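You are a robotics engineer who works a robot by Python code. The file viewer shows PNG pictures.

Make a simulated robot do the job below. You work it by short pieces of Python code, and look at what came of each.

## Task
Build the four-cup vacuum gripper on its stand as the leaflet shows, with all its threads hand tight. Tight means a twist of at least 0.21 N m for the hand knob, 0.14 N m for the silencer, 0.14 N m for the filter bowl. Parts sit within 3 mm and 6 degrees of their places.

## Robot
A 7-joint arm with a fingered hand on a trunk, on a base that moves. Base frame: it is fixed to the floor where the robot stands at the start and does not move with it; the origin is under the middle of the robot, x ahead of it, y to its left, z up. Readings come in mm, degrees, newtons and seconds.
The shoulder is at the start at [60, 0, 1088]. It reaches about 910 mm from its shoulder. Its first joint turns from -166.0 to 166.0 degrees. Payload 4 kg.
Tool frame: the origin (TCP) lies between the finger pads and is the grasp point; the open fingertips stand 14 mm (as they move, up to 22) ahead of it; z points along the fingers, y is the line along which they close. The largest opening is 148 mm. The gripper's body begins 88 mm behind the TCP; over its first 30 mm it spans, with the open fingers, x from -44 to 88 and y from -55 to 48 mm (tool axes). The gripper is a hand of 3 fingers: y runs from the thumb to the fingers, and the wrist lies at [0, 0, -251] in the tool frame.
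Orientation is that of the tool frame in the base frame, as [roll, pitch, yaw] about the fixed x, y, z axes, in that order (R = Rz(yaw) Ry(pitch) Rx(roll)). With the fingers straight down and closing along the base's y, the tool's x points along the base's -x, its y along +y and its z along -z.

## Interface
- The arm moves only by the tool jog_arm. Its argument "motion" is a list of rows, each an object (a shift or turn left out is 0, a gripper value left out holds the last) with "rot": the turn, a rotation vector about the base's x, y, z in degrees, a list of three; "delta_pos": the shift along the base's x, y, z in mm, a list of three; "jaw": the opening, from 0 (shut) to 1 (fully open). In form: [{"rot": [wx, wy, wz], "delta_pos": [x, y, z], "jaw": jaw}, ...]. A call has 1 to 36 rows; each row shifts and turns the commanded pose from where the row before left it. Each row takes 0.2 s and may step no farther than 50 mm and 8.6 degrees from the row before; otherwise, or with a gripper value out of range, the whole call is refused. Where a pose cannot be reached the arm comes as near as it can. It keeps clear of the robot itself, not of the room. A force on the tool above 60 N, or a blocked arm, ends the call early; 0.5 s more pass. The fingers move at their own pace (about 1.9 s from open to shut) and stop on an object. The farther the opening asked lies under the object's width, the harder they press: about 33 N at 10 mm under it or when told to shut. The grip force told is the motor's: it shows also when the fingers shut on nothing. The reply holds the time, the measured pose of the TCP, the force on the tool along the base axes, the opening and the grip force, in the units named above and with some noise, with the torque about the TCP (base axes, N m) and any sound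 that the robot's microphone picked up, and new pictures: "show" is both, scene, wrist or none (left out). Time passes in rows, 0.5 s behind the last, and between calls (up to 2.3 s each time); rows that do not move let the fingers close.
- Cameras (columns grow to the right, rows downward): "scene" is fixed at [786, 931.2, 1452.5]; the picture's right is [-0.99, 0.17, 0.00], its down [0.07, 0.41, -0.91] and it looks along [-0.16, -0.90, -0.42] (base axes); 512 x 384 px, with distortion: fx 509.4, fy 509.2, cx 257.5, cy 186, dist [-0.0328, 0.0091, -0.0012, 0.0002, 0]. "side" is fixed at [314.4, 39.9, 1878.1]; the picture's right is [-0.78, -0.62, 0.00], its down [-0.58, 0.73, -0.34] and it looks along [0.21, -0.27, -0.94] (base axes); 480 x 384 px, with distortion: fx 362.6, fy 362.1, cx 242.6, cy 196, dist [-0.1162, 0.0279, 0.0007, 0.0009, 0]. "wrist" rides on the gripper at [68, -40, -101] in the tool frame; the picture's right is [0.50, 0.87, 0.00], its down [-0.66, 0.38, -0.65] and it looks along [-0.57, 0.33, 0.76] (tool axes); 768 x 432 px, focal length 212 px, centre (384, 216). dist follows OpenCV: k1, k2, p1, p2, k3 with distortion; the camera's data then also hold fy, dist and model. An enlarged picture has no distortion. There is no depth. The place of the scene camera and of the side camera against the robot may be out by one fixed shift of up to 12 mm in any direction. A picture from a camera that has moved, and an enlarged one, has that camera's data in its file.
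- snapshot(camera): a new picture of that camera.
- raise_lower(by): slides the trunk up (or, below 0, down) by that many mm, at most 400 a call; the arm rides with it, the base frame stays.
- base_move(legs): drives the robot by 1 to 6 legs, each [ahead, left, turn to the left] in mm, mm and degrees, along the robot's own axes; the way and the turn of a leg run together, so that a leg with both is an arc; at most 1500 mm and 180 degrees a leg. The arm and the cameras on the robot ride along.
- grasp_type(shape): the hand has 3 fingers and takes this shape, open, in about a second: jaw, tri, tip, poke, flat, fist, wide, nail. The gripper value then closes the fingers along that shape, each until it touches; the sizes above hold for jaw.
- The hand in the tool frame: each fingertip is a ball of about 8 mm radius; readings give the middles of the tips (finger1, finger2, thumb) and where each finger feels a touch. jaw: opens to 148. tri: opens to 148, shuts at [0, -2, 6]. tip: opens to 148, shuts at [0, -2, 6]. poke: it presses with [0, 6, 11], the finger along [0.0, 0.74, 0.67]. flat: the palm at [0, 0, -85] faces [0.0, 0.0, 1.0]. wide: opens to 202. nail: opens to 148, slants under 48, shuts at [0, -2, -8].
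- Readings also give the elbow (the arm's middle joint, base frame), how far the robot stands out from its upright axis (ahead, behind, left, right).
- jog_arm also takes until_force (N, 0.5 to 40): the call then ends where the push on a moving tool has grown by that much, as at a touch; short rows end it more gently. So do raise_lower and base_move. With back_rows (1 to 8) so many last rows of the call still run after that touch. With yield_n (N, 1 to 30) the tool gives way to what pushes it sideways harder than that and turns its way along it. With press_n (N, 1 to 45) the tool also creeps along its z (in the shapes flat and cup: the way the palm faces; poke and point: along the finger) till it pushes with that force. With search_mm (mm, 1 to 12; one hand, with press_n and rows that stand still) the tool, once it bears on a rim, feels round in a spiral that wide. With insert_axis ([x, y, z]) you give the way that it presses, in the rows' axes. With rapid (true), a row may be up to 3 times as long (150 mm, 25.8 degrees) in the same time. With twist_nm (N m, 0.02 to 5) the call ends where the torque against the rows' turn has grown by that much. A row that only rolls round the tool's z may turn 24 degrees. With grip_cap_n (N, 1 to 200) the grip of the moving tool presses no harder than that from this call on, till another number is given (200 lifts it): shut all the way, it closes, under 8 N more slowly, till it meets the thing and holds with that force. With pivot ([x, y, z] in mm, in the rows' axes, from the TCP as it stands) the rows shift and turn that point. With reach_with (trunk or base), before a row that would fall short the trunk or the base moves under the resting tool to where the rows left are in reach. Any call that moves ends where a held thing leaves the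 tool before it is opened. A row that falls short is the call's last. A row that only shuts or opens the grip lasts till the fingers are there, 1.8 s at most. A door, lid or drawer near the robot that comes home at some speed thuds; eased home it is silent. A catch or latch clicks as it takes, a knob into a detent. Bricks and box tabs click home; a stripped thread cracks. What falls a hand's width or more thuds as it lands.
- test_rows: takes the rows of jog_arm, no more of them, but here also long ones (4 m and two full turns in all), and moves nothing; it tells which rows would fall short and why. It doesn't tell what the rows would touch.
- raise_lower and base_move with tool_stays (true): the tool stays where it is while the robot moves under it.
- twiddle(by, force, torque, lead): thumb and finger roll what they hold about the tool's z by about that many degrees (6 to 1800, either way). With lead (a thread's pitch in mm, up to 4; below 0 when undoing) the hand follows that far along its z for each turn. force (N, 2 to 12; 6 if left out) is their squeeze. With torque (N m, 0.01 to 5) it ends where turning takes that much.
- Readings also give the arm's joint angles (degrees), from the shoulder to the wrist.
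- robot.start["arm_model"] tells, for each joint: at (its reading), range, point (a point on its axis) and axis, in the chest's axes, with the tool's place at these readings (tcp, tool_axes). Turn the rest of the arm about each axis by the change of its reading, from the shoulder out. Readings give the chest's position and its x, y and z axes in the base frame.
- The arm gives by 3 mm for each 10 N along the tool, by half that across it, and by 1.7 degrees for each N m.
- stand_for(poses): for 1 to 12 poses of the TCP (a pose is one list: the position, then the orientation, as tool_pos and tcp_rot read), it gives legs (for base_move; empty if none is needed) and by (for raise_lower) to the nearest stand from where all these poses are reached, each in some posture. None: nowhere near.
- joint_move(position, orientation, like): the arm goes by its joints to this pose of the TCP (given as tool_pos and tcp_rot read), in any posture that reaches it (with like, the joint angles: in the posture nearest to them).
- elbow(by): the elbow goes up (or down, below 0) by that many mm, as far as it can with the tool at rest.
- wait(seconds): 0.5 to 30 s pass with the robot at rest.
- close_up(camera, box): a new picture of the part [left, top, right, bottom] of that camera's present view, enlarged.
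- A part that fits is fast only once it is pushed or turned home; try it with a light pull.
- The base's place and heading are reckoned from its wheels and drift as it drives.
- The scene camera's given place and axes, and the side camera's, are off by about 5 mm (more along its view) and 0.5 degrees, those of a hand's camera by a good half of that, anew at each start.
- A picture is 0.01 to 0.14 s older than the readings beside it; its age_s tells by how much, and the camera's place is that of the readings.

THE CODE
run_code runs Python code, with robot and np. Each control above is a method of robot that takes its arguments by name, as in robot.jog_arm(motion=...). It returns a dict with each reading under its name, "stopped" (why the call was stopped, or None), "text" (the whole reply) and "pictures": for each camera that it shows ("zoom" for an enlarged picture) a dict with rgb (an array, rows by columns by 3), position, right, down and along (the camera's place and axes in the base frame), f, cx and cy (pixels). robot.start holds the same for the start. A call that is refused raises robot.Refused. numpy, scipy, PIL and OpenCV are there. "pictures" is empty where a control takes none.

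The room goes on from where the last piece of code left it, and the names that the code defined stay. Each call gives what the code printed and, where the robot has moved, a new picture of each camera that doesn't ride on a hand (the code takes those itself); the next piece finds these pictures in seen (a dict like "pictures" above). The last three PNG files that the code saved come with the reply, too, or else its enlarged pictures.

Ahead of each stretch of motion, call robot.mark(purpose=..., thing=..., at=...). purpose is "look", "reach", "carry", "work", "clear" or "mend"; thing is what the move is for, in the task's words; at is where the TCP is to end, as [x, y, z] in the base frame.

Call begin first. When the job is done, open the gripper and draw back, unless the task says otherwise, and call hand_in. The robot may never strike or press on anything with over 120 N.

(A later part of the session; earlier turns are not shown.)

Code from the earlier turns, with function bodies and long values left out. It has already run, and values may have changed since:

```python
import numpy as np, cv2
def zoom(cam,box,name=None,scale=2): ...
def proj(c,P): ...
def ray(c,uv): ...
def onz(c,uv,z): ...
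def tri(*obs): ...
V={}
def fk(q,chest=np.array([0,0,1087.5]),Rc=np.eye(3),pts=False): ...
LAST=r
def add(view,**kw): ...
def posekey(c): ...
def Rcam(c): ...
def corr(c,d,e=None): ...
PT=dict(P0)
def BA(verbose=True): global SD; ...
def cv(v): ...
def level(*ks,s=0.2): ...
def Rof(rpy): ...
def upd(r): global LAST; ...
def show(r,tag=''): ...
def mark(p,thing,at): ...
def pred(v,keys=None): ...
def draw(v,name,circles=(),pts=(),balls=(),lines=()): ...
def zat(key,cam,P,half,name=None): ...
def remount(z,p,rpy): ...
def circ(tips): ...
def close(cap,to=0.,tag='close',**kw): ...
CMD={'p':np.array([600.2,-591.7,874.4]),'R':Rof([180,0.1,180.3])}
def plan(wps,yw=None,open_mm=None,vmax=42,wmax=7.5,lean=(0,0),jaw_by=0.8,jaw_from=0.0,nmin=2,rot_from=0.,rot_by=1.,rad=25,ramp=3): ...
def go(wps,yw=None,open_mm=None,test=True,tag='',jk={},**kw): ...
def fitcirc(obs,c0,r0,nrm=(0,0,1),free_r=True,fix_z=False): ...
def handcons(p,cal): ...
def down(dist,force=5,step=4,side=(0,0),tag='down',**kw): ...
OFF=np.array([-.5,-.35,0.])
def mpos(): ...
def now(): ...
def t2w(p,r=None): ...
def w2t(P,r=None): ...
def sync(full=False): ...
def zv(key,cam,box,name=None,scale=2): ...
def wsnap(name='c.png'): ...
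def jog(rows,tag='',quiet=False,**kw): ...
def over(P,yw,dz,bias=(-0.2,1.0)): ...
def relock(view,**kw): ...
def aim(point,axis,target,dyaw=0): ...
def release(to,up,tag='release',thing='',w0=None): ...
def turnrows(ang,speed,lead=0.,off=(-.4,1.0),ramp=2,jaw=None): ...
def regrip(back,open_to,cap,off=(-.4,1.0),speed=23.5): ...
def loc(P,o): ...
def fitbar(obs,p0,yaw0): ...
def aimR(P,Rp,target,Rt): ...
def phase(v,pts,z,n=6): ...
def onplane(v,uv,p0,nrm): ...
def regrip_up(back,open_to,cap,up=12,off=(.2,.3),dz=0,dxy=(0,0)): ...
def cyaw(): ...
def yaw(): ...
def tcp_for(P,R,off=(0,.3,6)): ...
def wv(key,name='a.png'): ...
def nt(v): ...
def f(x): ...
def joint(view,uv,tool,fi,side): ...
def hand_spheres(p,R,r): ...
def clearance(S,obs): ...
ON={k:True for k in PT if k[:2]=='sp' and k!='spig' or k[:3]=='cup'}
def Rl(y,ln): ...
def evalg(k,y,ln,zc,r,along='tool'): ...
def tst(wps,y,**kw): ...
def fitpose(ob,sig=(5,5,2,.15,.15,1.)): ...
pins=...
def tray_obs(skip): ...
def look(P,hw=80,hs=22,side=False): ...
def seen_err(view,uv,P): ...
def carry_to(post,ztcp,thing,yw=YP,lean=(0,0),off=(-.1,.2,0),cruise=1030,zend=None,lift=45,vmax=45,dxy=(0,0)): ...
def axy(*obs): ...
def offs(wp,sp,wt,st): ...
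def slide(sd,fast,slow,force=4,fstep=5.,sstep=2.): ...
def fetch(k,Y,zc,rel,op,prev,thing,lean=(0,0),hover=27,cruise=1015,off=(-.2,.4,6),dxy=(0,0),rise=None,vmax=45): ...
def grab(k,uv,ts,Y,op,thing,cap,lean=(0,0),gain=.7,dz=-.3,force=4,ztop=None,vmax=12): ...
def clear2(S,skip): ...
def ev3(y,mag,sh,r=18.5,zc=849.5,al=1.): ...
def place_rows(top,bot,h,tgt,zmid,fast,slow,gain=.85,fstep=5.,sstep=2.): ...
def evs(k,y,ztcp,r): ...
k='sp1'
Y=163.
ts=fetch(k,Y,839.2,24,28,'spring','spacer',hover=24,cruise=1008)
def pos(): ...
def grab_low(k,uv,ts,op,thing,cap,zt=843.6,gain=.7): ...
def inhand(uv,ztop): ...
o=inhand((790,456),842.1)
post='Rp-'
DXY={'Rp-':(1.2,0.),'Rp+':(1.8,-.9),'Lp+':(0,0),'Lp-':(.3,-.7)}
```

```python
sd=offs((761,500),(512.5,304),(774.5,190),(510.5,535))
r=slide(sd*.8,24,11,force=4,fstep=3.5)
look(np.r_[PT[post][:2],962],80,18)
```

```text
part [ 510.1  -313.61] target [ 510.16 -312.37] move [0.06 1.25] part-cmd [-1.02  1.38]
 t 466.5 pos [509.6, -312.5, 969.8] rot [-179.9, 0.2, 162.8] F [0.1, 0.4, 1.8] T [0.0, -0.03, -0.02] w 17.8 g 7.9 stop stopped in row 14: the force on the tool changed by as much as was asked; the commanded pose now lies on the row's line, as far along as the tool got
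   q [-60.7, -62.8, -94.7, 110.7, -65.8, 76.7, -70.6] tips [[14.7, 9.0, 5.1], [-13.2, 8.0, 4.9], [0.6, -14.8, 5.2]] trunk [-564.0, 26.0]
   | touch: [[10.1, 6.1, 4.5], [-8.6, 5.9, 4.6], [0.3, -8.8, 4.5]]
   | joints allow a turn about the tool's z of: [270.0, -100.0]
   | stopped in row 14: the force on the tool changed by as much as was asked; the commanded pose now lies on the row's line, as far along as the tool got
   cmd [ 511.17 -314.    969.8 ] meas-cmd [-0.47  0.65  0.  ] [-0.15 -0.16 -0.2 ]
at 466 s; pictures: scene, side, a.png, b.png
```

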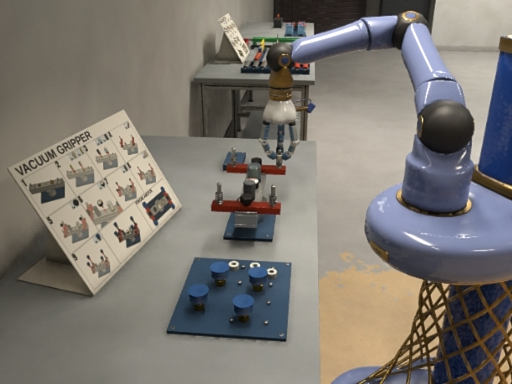

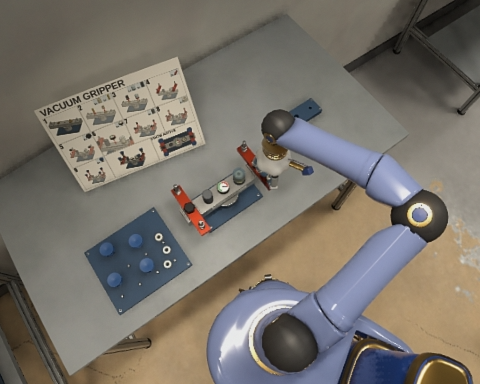

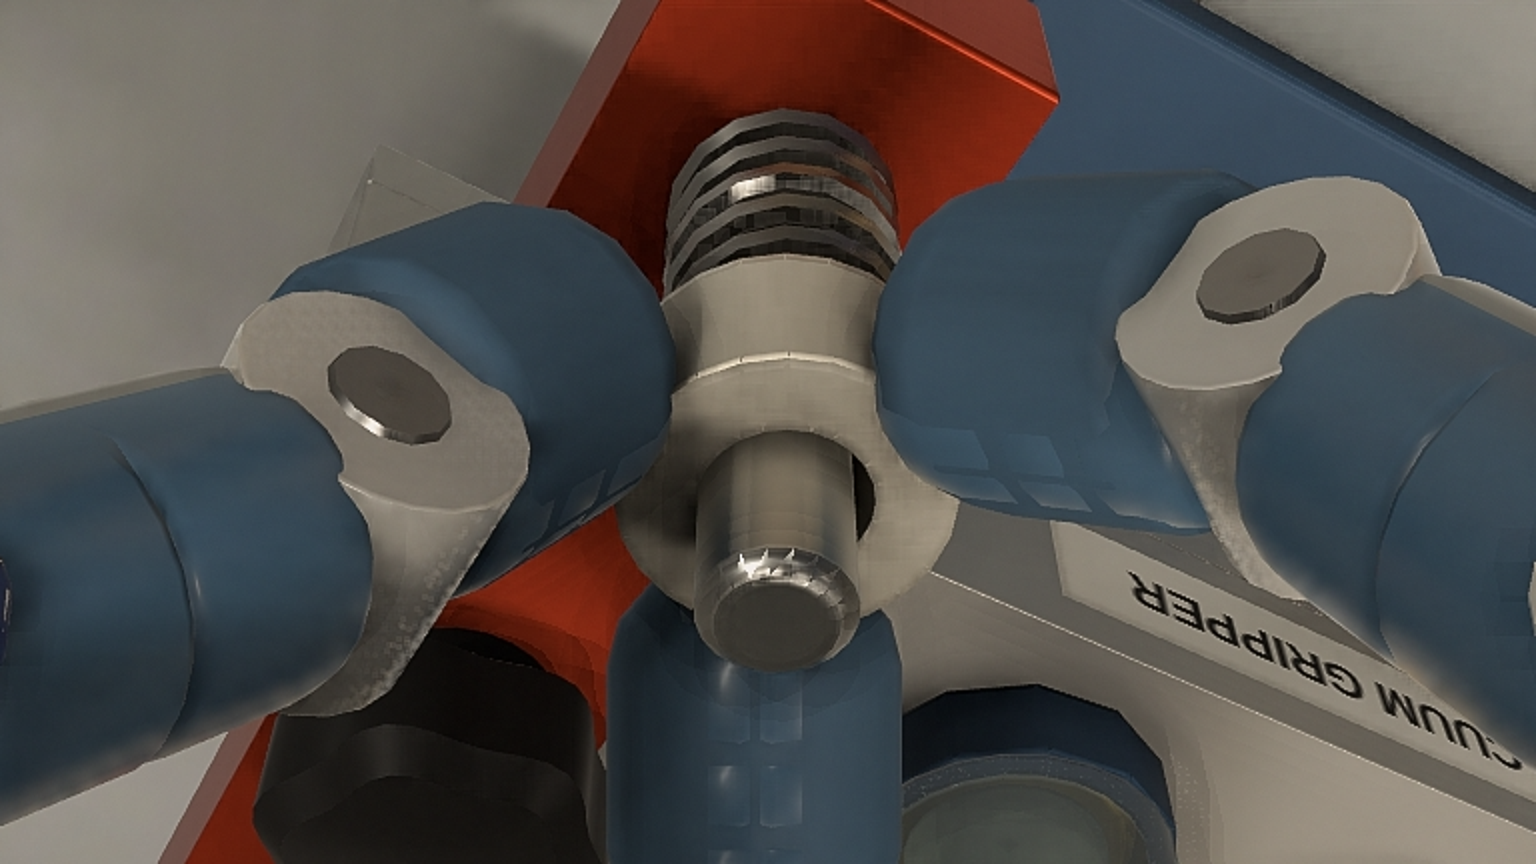

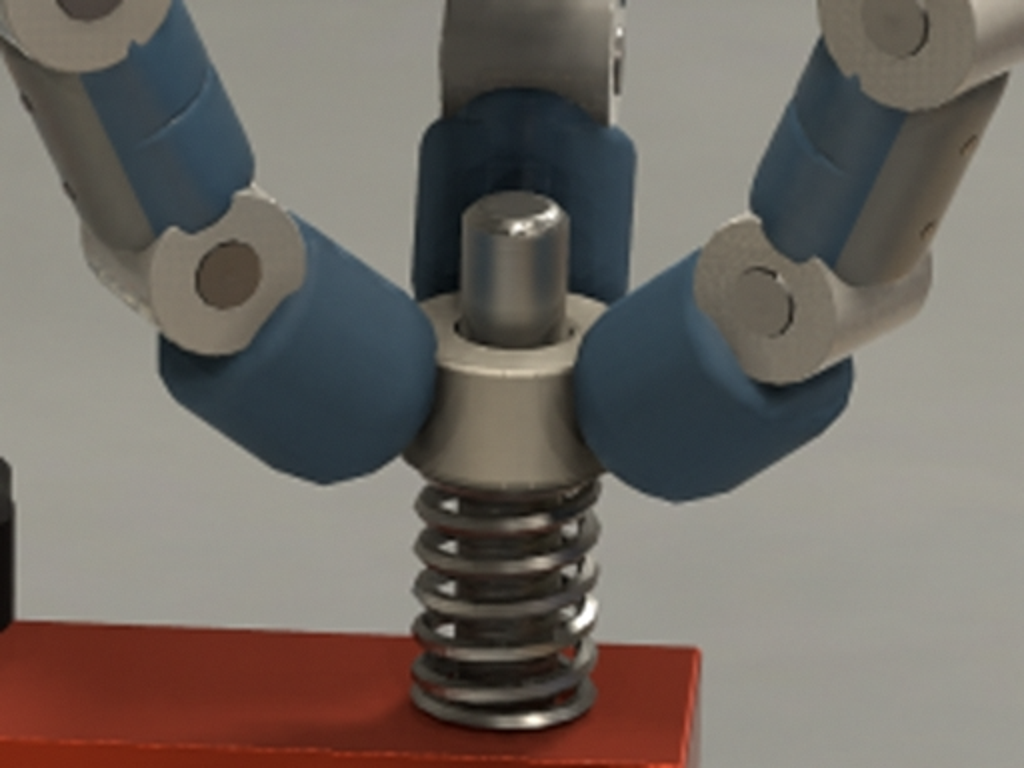

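```python
k='sp2';Y=141.
ts=fetch(k,Y,839.2,27,28,'spacer','spacer',hover=24,cruise=1010,rise=998)
look(PT[k]+[0,0,5],110,25)
pred('w',[k]);pred('s',[k])
```

```text
off [509.9, -312.2, 998.7] [0.1, 0.6, 0.7] 26.9 None
 t 471.6 pos [674.9, 2.4, 867.2] rot [-179.8, 0.0, 141.1] F [0.0, -0.1, 0.5] T [-0.01, 0.03, 0.0] w 28.2 g 0.0 stop None
   q [-119.2, -61.3, -116.8, 108.4, -67.1, 58.4, -2.2] tips [[18.6, 10.2, 5.8], [-18.6, 10.7, 5.8], [0.0, -22.0, 6.2]] trunk [-564.0, 26.0]
   | joints allow a turn about the tool's z of: [190.0, -170.0]
   cmd [676.31   0.13 869.2 ] meas-cmd [-0.31  1.42 -2.  ] [-0.16  0.13  0.1 ]
w sp2 [768. 404.]
s sp2 [512. 423.]
at 472 s; pictures: scene, side, a.png, b.png
```

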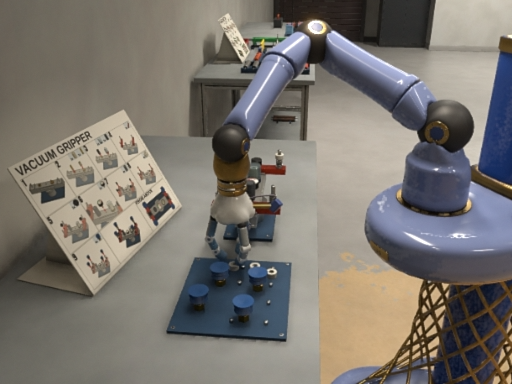

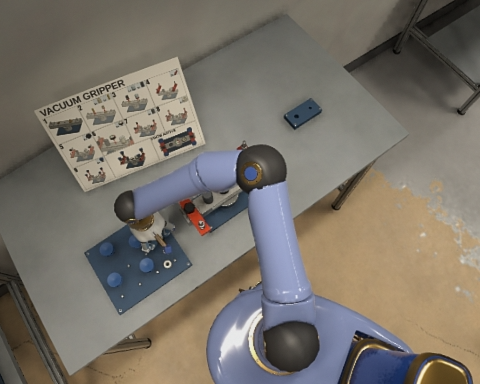

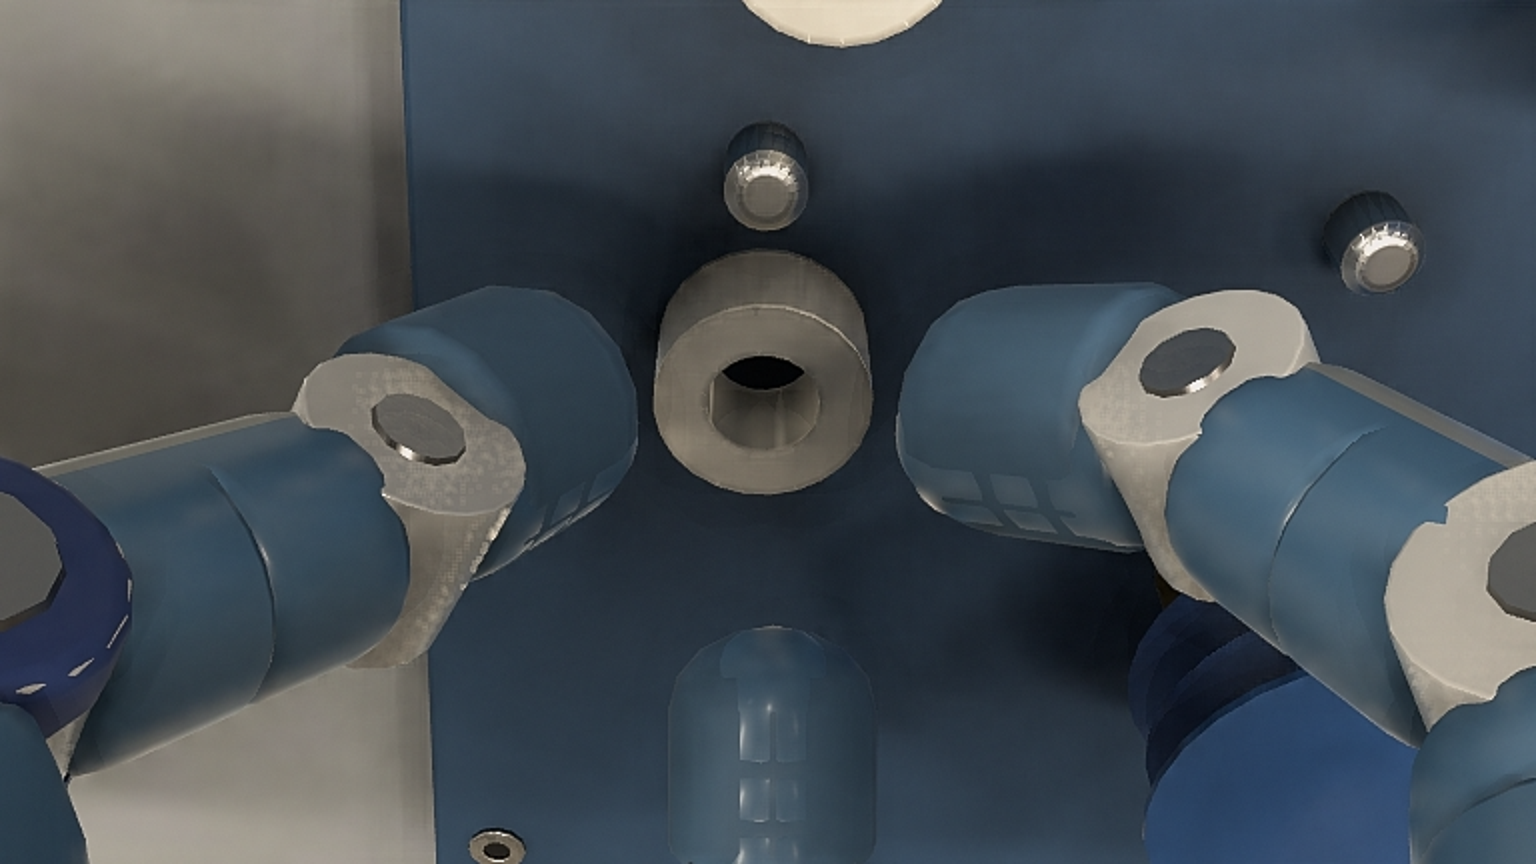

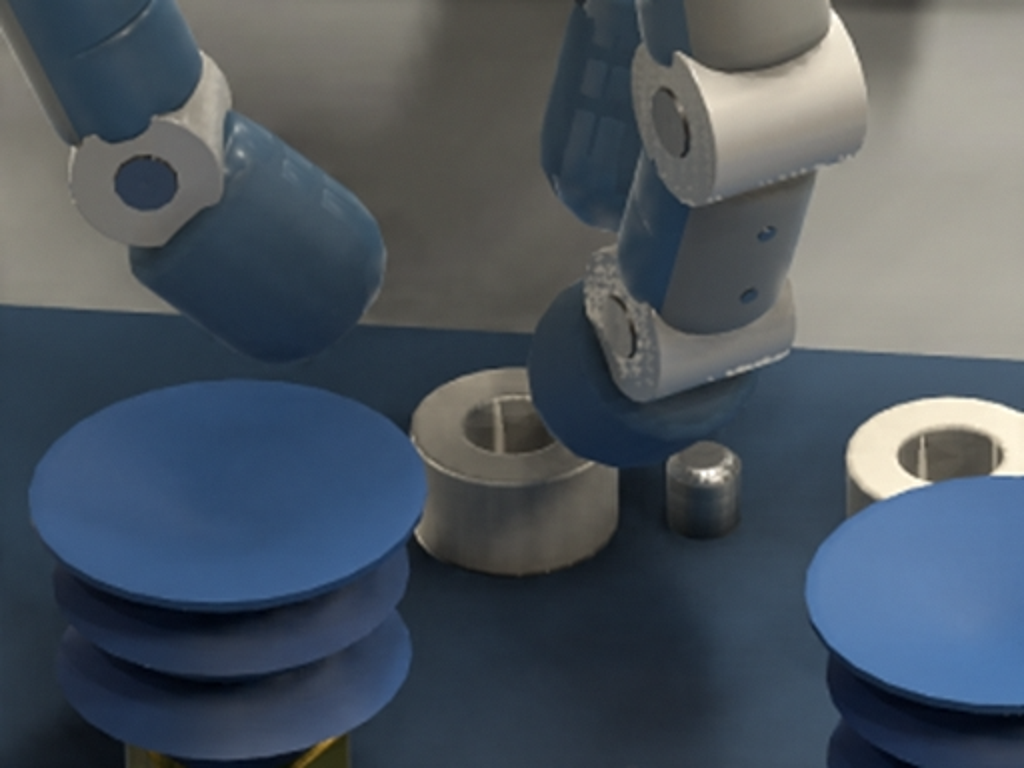

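```python
r=grab_low(k,(763,402),ts,28,'spacer',8,zt=844.0,gain=.5)
if 14<r['width']<20:
    ON[k]=False;post='Rp+'
    r=carry_to(post,1001.5,'spacer',zend=970,lift=50,cruise=1020,off=(.3,1.0,0),dxy=DXY[post])
    look(PT[post]+[0,0,12],60,16)
    pred('w',[post]);pred('s',[post])
```

```text
seen-map [-0.3  -0.48  0.  ]
 t 473.4 pos [675.4, 1.2, 846.6] rot [-179.9, 0.0, 141.1] F [-0.3, 0.8, 0.1] T [0.03, -0.02, 0.0] w 28.2 g 0.1 stop None
   q [-120.1, -63.4, -119.1, 108.0, -69.6, 56.7, -1.3] tips [[18.6, 10.2, 5.8], [-18.6, 10.7, 5.8], [0.0, -22.0, 6.2]] trunk [-564.0, 26.0]
   | joints allow a turn about the tool's z of: [190.0, -170.0]
   cmd [676.22  -0.39 845.98] meas-cmd [0.28 0.74 0.62] [-0.08  0.06  0.1 ]
 t 474.8 pos [675.4, 1.2, 846.7] rot [-179.9, 0.0, 141.1] F [0.2, -0.4, 0.2] T [0.03, 0.01, 0.02] w 18.4 g 8.1 stop None
   q [-120.1, -63.4, -119.1, 108.0, -69.6, 56.7, -1.3] tips [[13.7, 7.4, 4.2], [-14.1, 8.0, 4.7], [-0.7, -15.9, 5.4]] trunk [-564.0, 26.0]
   | mean force: [0.07, 0.12, 0.26]
   | touch: [[9.4, 4.3, 5.0], [-10.3, 3.8, 5.1], [-0.1, -9.7, 5.6]]
   | joints allow a turn about the tool's z of: [190.0, -170.0]
   cmd [676.22  -0.39 845.98] meas-cmd [0.28 0.74 0.72] [-0.08  0.06  0.1 ]
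(array([-0.37, -0.01]), np.float64(15.897068465833618))
 t 478.0 pos [630.6, -346.2, 1000.7] rot [180.0, 0.0, 163.0] F [-0.1, -0.8, 0.2] T [0.0, 0.01, 0.01] w 19.0 g 7.5 stop None
   q [-83.8, -63.6, -101.9, 81.1, -61.8, 83.6, -77.8] tips [[13.7, 7.4, 4.2], [-14.1, 8.0, 4.7], [0.6, -16.1, 5.0]] trunk [-564.0, 26.0]
   | touch: [[8.7, 4.6, 4.7], [-10.0, 4.1, 5.7], [0.1, -10.1, 5.3]]
   | joints allow a turn about the tool's z of: [270.0, -100.0]
   cmd [ 630.98 -347.96 1001.5 ] meas-cmd [ 0.72  0.91 -0.8 ] [-0. -0. -0.]
w Rp+ [765. 300.]
s Rp+ [515. 512.]
at 478 s; pictures: scene, side, a.png, b.png
```

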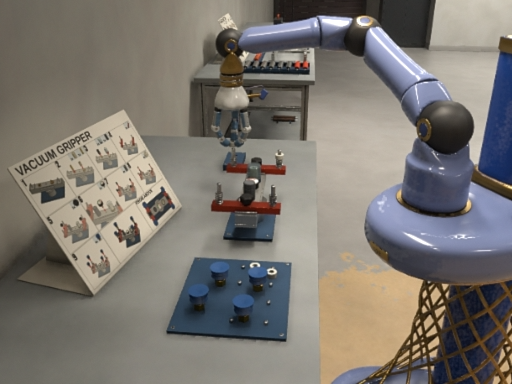

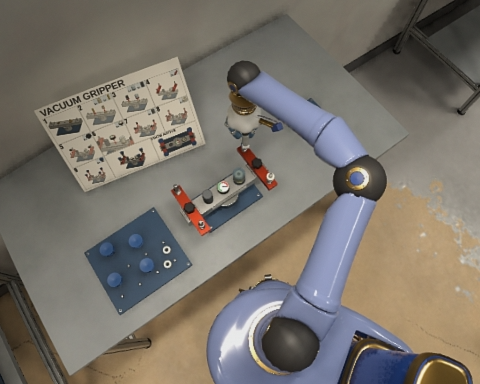

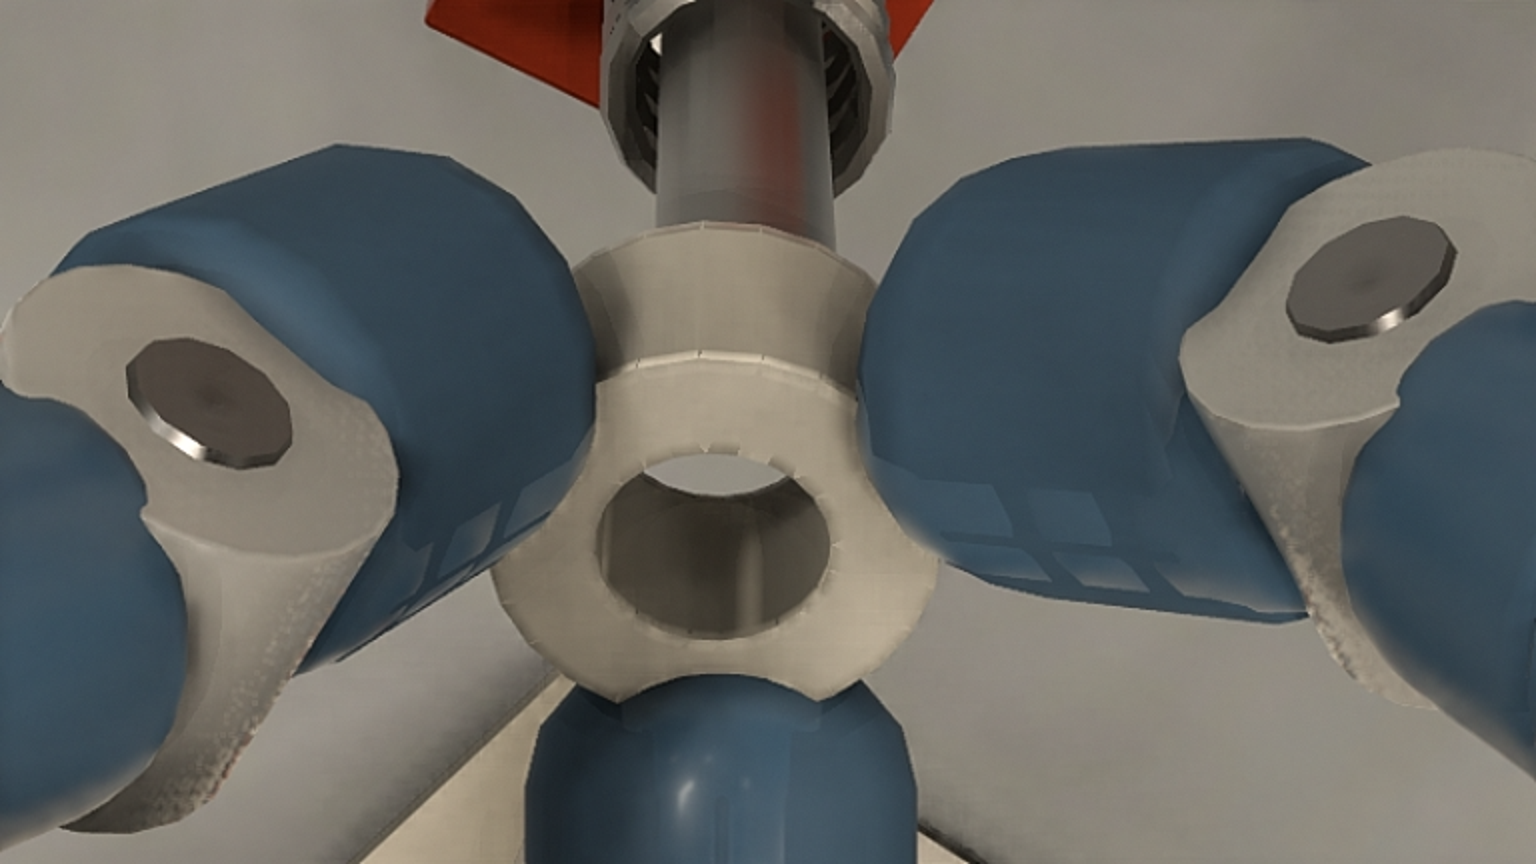

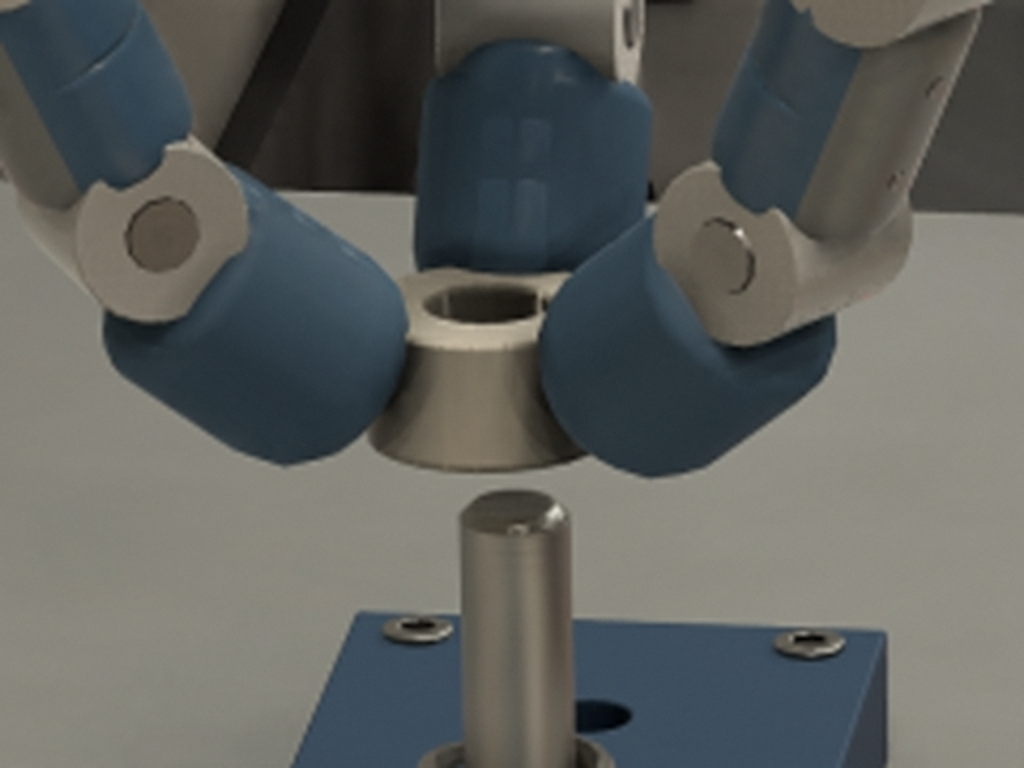

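```python
sd=offs((715,500),(486,304),(745,220),(515.5,530))
r=slide(sd*.85,24,11,force=4,fstep=3.5)
look(np.r_[PT[post][:2],962],80,18)
```

```text
part [ 631.08 -348.28] target [ 629.04 -347.05] move [-2.04  1.23] part-cmd [ 0.1  -0.33]
 t 481.4 pos [628.2, -347.0, 970.8] rot [-179.9, 0.0, 163.0] F [0.2, 0.9, 1.8] T [0.02, 0.0, 0.01] w 19.7 g 7.8 stop stopped in row 14: the force on the tool changed by as much as was asked; the commanded pose now lies on the row's line, as far along as the tool got
   q [-83.4, -65.5, -103.7, 83.5, -63.8, 80.4, -76.4] tips [[13.7, 7.4, 4.2], [-14.1, 8.0, 4.7], [0.6, -16.1, 5.0]] trunk [-563.0, 27.0]
   | touch: [[8.6, 4.0, 4.4], [-9.9, 3.5, 4.6], [0.0, -10.5, 6.1]]
   | joints allow a turn about the tool's z of: [270.0, -100.0]
   | stopped in row 14: the force on the tool changed by as much as was asked; the commanded pose now lies on the row's line, as far along as the tool got
   cmd [ 629.24 -346.91  970.8 ] meas-cmd [ 0.06 -0.94  0.  ] [-0.1   0.03 -0.  ]
at 481 s; pictures: scene, side, a.png, b.png
```

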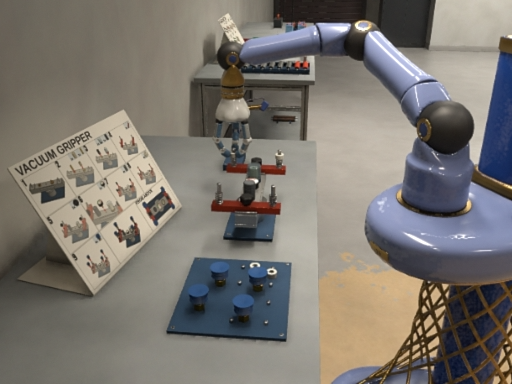

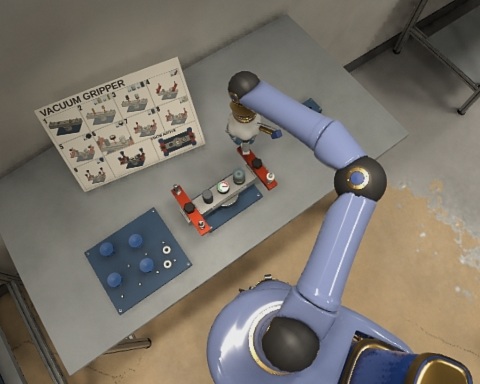

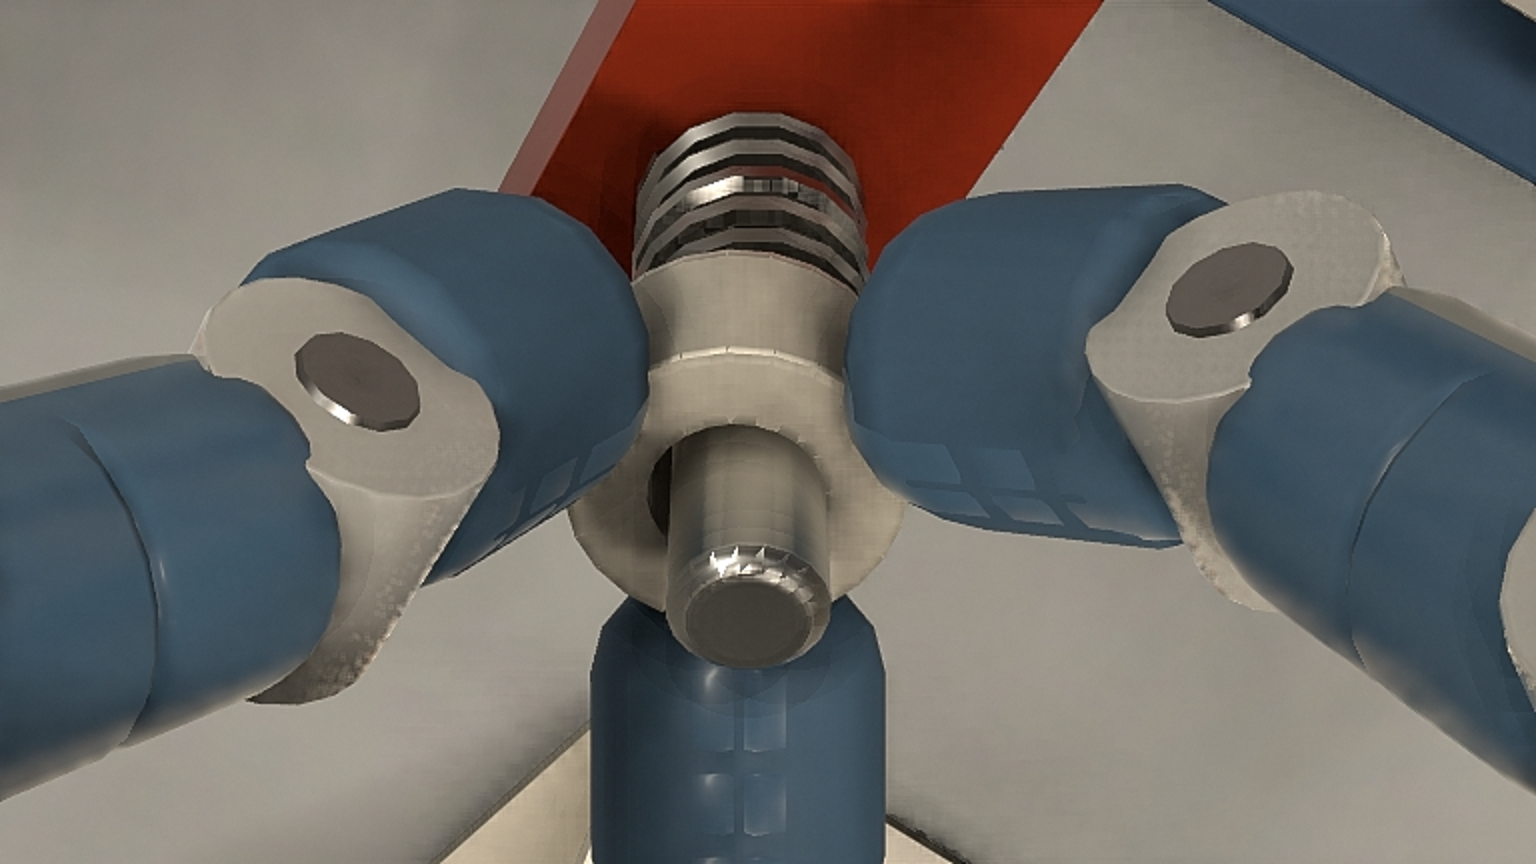

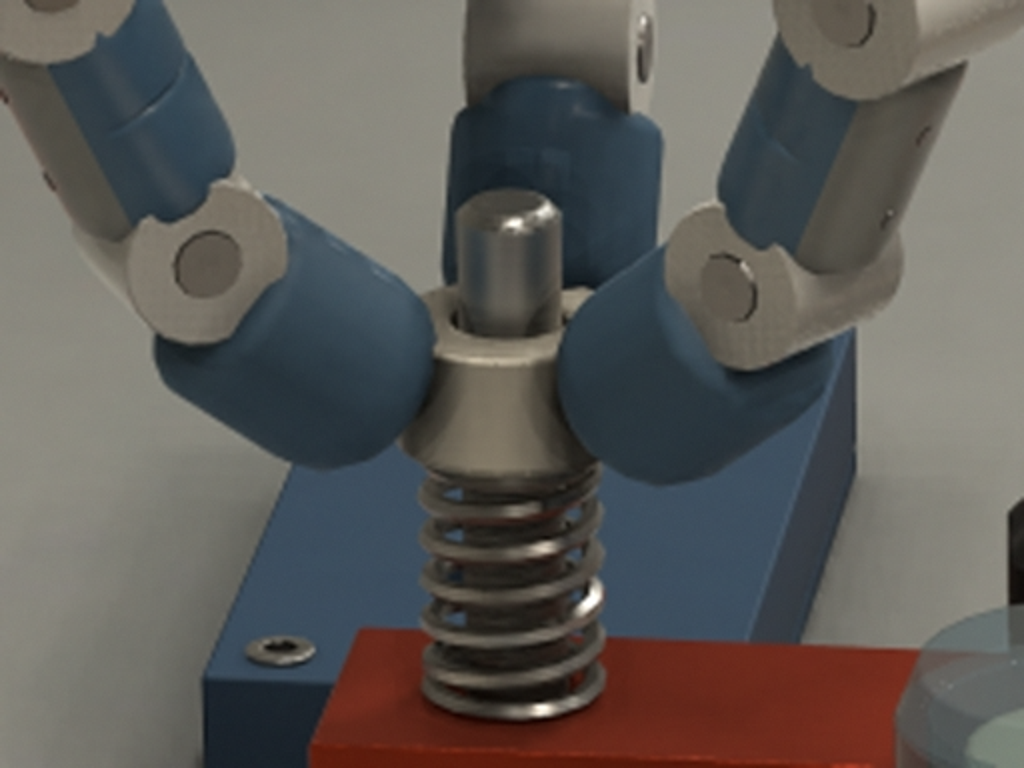

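```python
DXY['Rp+']=(.8,-.4);DXY['Rp-']=(.8,.3)
print([(y,)+evs('sp3',y,845.8,19.5) for y in range(188,222,3)])
k='sp3';Y=213.7
ts=fetch(k,Y,839.6,27,25,'spacer','spacer',hover=22,cruise=1010,rise=998)
look(PT[k]+[0,0,5],130,28)
pred('w',[k,'sp4']);pred('s',[k]);print([proj(cv('w'),pins[i]) for i in (0,4)])
```

```text
[(188, -2.1, 'sp4'), (191, -0.9, 'sp4'), (194, -0.4, 'pin0'), (197, -0.6, 'pin0'), (200, -0.7, 'pin0'), (203, -0.5, 'pin0'), (206, -0.2, 'pin0'), (209, 0.3, 'pin0'), (212, 1.0, 'pin0'), (215, 0.8, 'pin4'), (218, -0.4, 'pin4'), (221, -1.5, 'pin4')]
off [627.8, -347.9, 997.1] [-0.5, 0.1, -0.6] 27.6 None
 t 486.0 pos [631.3, 16.4, 866.1] rot [179.9, 0.0, -146.3] F [-0.3, 0.6, 0.1] T [0.01, -0.02, 0.0] w 24.9 g 0.1 stop None
   q [-112.8, -66.8, -108.0, 118.2, -76.3, 64.1, -64.6] tips [[17.9, 10.5, 6.3], [-17.8, 10.0, 6.5], [0.6, -20.4, 5.4]] trunk [-563.0, 27.0]
   | joints allow a turn about the tool's z of: [260.0, -110.0]
   cmd [631.75  13.54 867.6 ] meas-cmd [ 0.65  2.01 -1.5 ] [0.08 0.06 0.  ]
w sp3 [768. 408.]
w sp4 [1093.  496.]
s sp3 [512. 420.]
[array([1090.96,  313.47]), array([546.19, 403.54])]
at 486 s; pictures: scene, side, a.png, b.png
```

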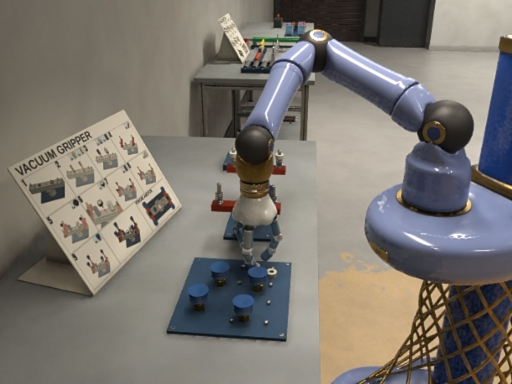

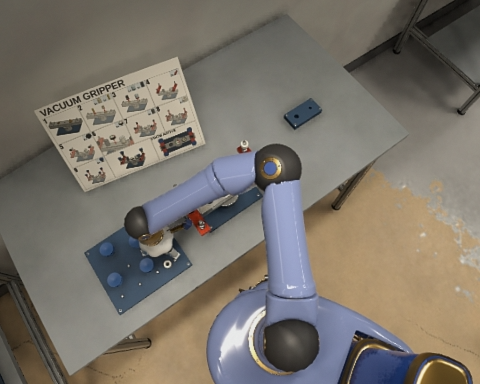

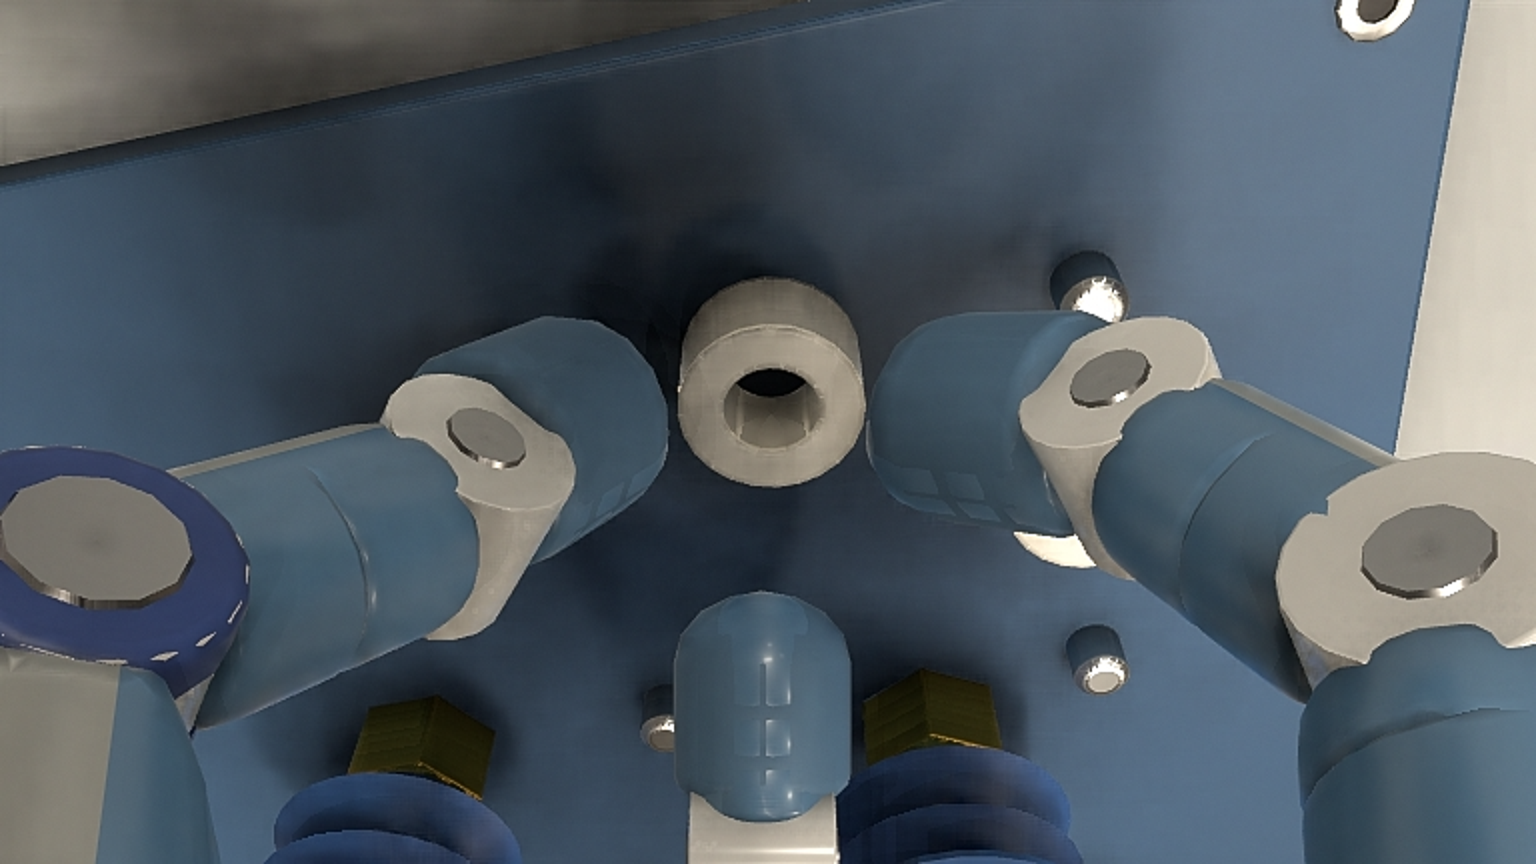

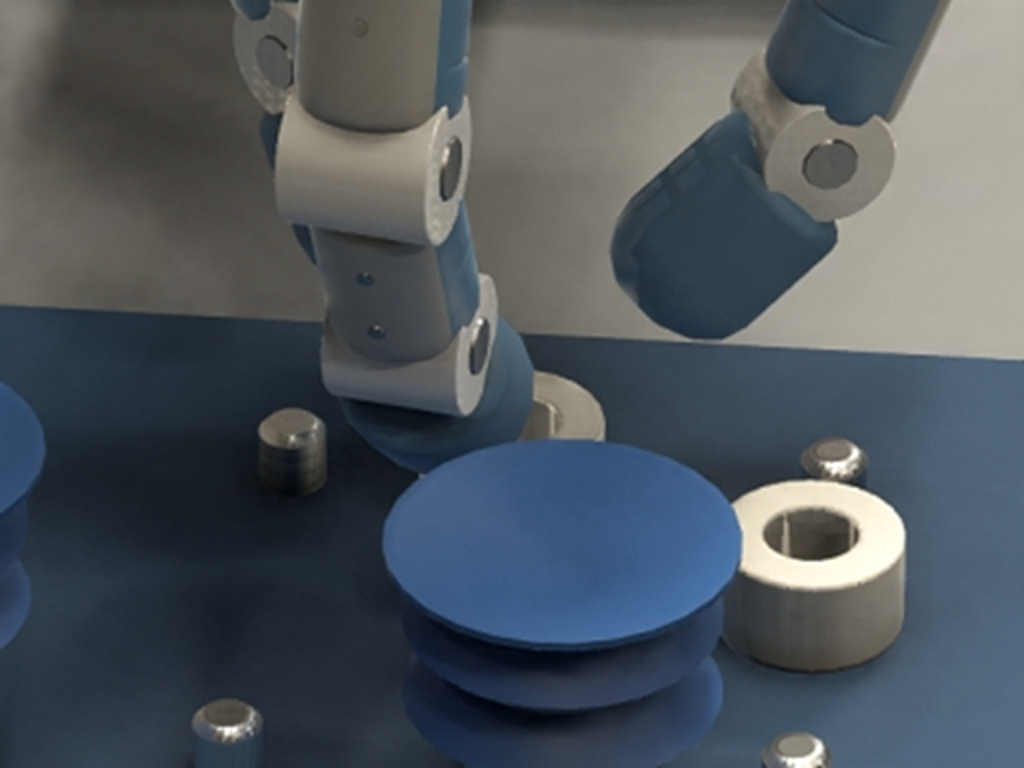

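```python
r=grab_low(k,(771,408),ts,25,'spacer',8,zt=843.9,gain=.4)
if 14<r['width']<20.5:
    ON[k]=False;post='Lp+'
    r=carry_to(post,1001.5,'spacer',zend=970,lift=50,cruise=1018,off=(0,.6,0),dxy=DXY[post])
    look(PT[post]+[0,0,12],60,16)
    pred('w',[post]);pred('s',[post])
```

```text
seen-map [-0.33  0.14  0.  ]
 t 487.6 pos [630.8, 14.1, 844.2] rot [179.9, -0.1, -146.5] F [0.1, 0.5, 0.0] T [0.0, -0.04, -0.04] w 24.9 g 0.1 stop None
   q [-113.5, -69.3, -110.3, 118.1, -79.7, 63.0, -63.3] tips [[17.9, 10.5, 6.3], [-17.8, 10.0, 6.5], [0.6, -20.4, 5.4]] trunk [-563.0, 27.0]
   | joints allow a turn about the tool's z of: [250.0, -110.0]
   cmd [631.51  13.27 845.38] meas-cmd [ 0.39 -0.02 -1.18] [ 0.03  0.14 -0.2 ]
 t 489.0 pos [630.8, 13.9, 844.4] rot [180.0, -0.1, -146.5] F [-1.2, -0.2, -0.2] T [0.01, -0.01, 0.01] w 16.6 g 7.7 stop None
   q [-113.5, -69.3, -110.3, 118.2, -79.7, 63.0, -63.3] tips [[15.0, 8.2, 5.6], [-13.6, 7.9, 5.5], [0.5, -14.4, 5.6]] trunk [-563.0, 27.0]
   | mean force: [0.2, 0.29, 0.16]
   | touch: [[9.1, 6.1, 4.7], [-8.5, 6.5, 5.4], [-1.0, -9.1, 5.5]]
   | joints allow a turn about the tool's z of: [250.0, -110.0]
   cmd [631.51  13.27 845.38] meas-cmd [ 0.39 -0.22 -0.98] [-0.06  0.08 -0.2 ]
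(array([0.77, 1.38]), np.float64(15.780639439679822))
 t 492.0 pos [689.4, -126.8, 1000.8] rot [180.0, -0.2, 163.0] F [0.6, 0.4, -0.8] T [0.01, -0.03, -0.01] w 17.6 g 7.9 stop None
   q [-101.2, -56.5, -102.1, 96.4, -56.9, 76.4, -48.3] tips [[13.8, 8.1, 4.4], [-13.6, 7.9, 5.5], [0.3, -14.1, 5.1]] trunk [-563.0, 27.0]
   | touch: [[8.4, 6.5, 4.8], [-10.5, 6.3, 5.1], [-1.1, -9.7, 5.0]]
   | joints allow a turn about the tool's z of: [240.0, -130.0]
   cmd [ 690.78 -126.14 1001.5 ] meas-cmd [-0.28 -1.51 -0.7 ] [0.06 0.19 0.  ]
w Lp+ [765. 299.]
s Lp+ [517. 532.]
at 492 s; pictures: scene, side, a.png, b.png
```

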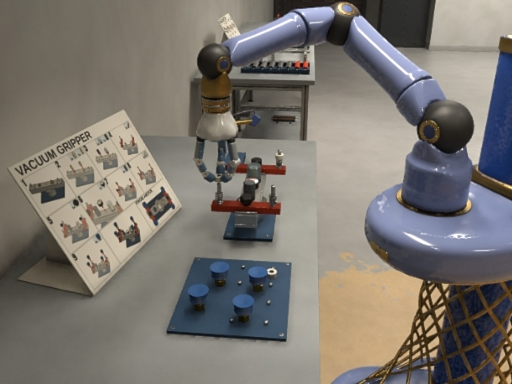

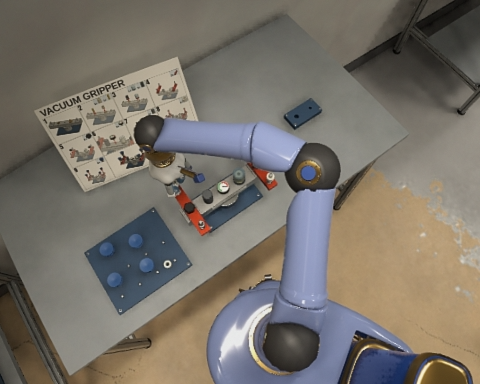

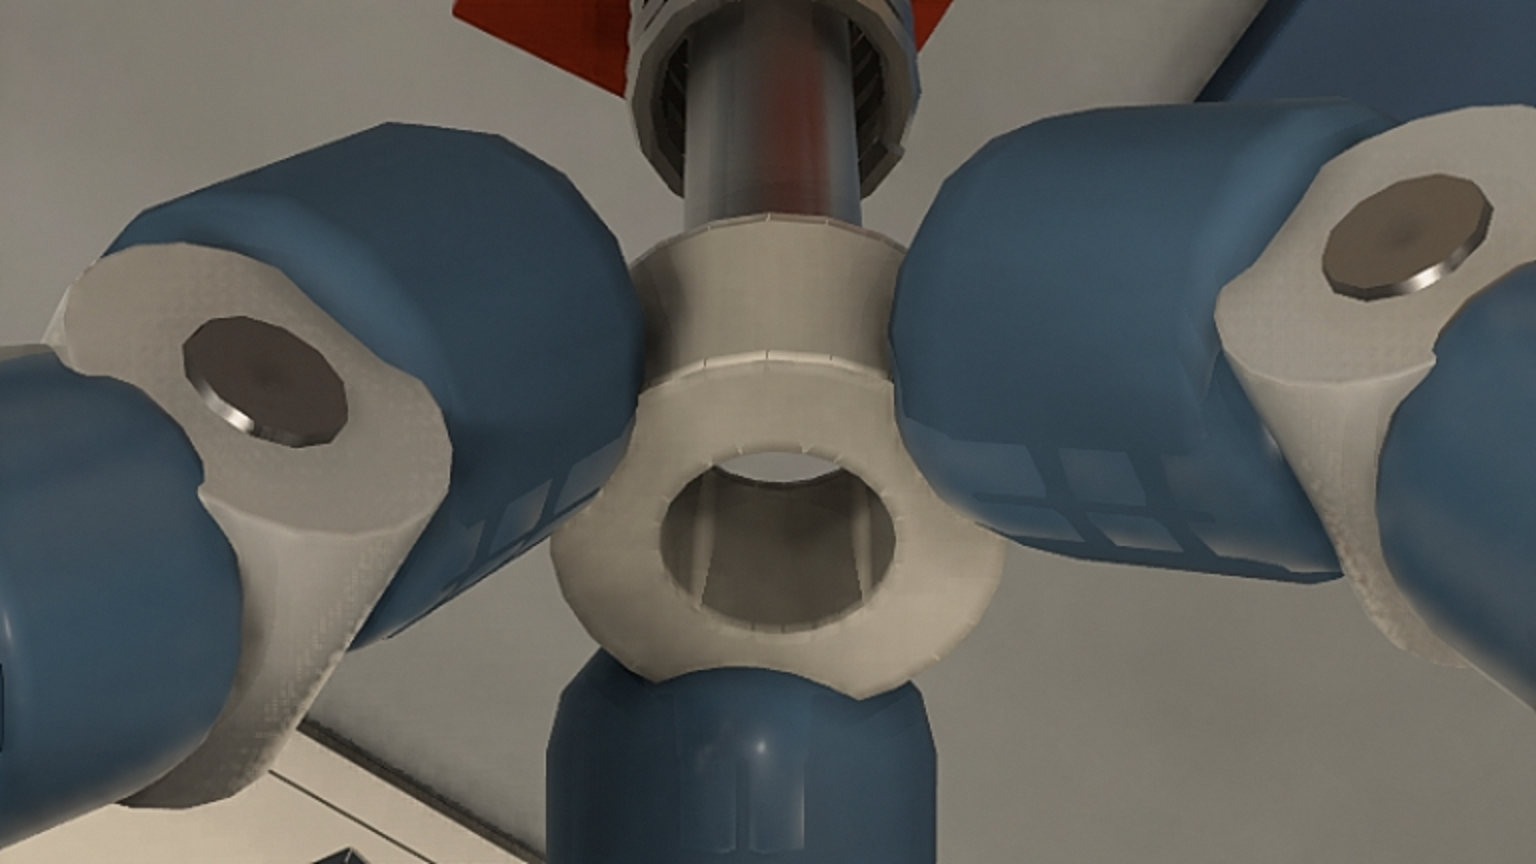

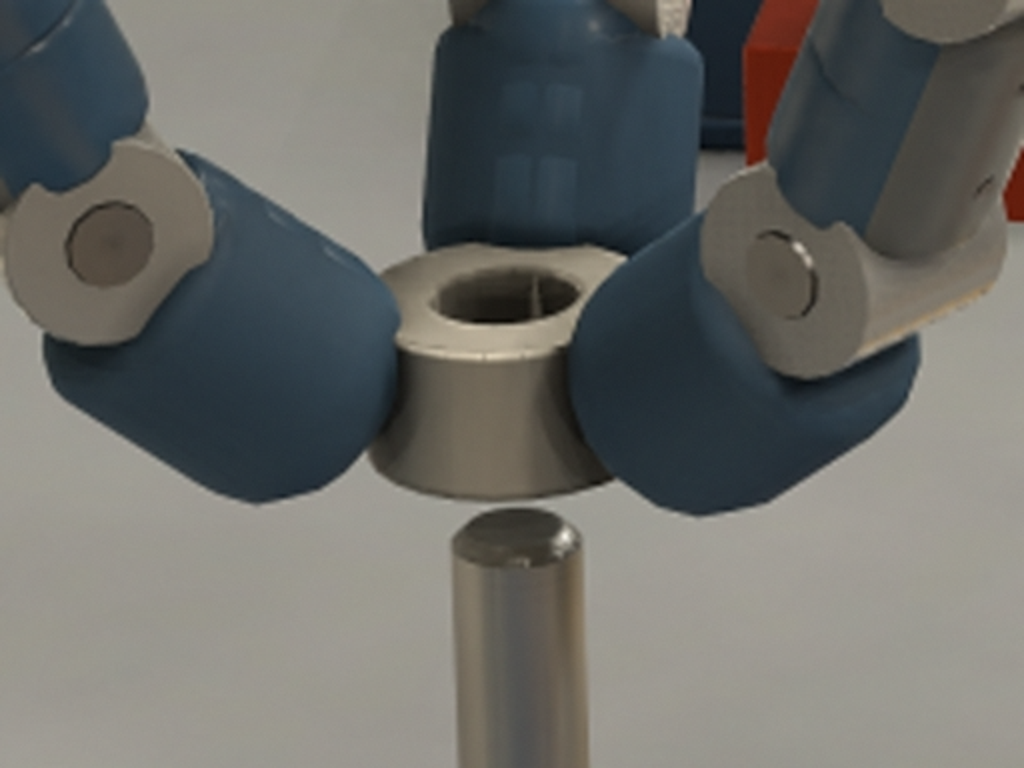

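```python
sd=offs((778,500),(506,296),(773,215),(517,550))
r=slide(sd*.8,24,11,force=4,fstep=3.5)
zat('s','scene',np.r_[PT[post][:2],962],18,'c.png')
print([(y,)+evs('sp4',y,845.8,19.5) for y in range(118,132,2)])
if r['stopped'] and mpos()[2]<972:
    k='sp4';Y=124.5
    ts=fetch(k,Y,839.6,27,25,'spacer','spacer',hover=22,cruise=1008,rise=998)
    look(PT[k]+[0,0,5],130,28)
    pred('w',[k,'sp4']);pred('s',[k]);print([proj(cv('w'),pins[i]) for i in (0,1)])
```

```text
part [ 691.25 -125.06] target [ 691.08 -124.99] move [-0.16  0.07] part-cmd [0.47 1.08]
 t 495.5 pos [689.4, -124.6, 969.0] rot [179.8, 0.1, 163.1] F [0.9, -0.7, 2.0] T [0.01, -0.02, 0.05] w 17.2 g 8.4 stop stopped in row 14: the force on the tool changed by as much as was asked; the commanded pose now lies on the row's line, as far along as the tool got
   q [-101.9, -58.6, -104.7, 98.3, -59.6, 73.1, -46.8] tips [[13.8, 8.1, 4.4], [-14.0, 8.5, 6.1], [-0.1, -15.1, 6.1]] trunk [-564.0, 26.0]
   | touch: [[9.0, 7.4, 4.8], [-9.1, 6.7, 5.5], [-0.4, -8.5, 6.5]]
   | joints allow a turn about the tool's z of: [240.0, -130.0]
   | stopped in row 14: the force on the tool changed by as much as was asked; the commanded pose now lies on the row's line, as far along as the tool got
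   cmd [ 690.65 -126.09  969.  ] meas-cmd [-0.15  0.64  0.  ] [ 0.16 -0.15  0.1 ]
[(118, -0.3, 'pin1'), (120, 0.2, 'pin1'), (122, 0.8, 'pin1'), (124, 1.1, 'pin0'), (126, 0.4, 'pin0'), (128, -0.3, 'pin0'), (130, -1.0, 'pin0')]
off [689.6, -125.1, 998.6] [0.8, 0.2, -0.2] 26.8 None
 t 499.9 pos [599.8, 45.2, 867.5] rot [-179.6, 0.1, 124.4] F [1.1, -0.1, 0.0] T [-0.01, -0.01, -0.01] w 25.4 g 0.1 stop None
   q [-123.2, -49.7, -121.6, 124.4, -64.5, 46.3, 25.6] tips [[17.8, 11.8, 5.9], [-18.5, 10.1, 6.0], [0.2, -21.6, 5.8]] trunk [-564.0, 26.0]
   | joints allow a turn about the tool's z of: [160.0, -200.0]
   cmd [600.86  43.04 867.6 ] meas-cmd [ 0.04  1.31 -0.1 ] [-0.31  0.27 -0.1 ]
w sp4 [768. 408.]
w sp4 [768. 408.]
s sp4 [510. 420.]
[array([582.76, 409.67]), array([1077.9 ,  335.35])]
at 500 s; pictures: scene, side, c.png, a.png, b.png
```

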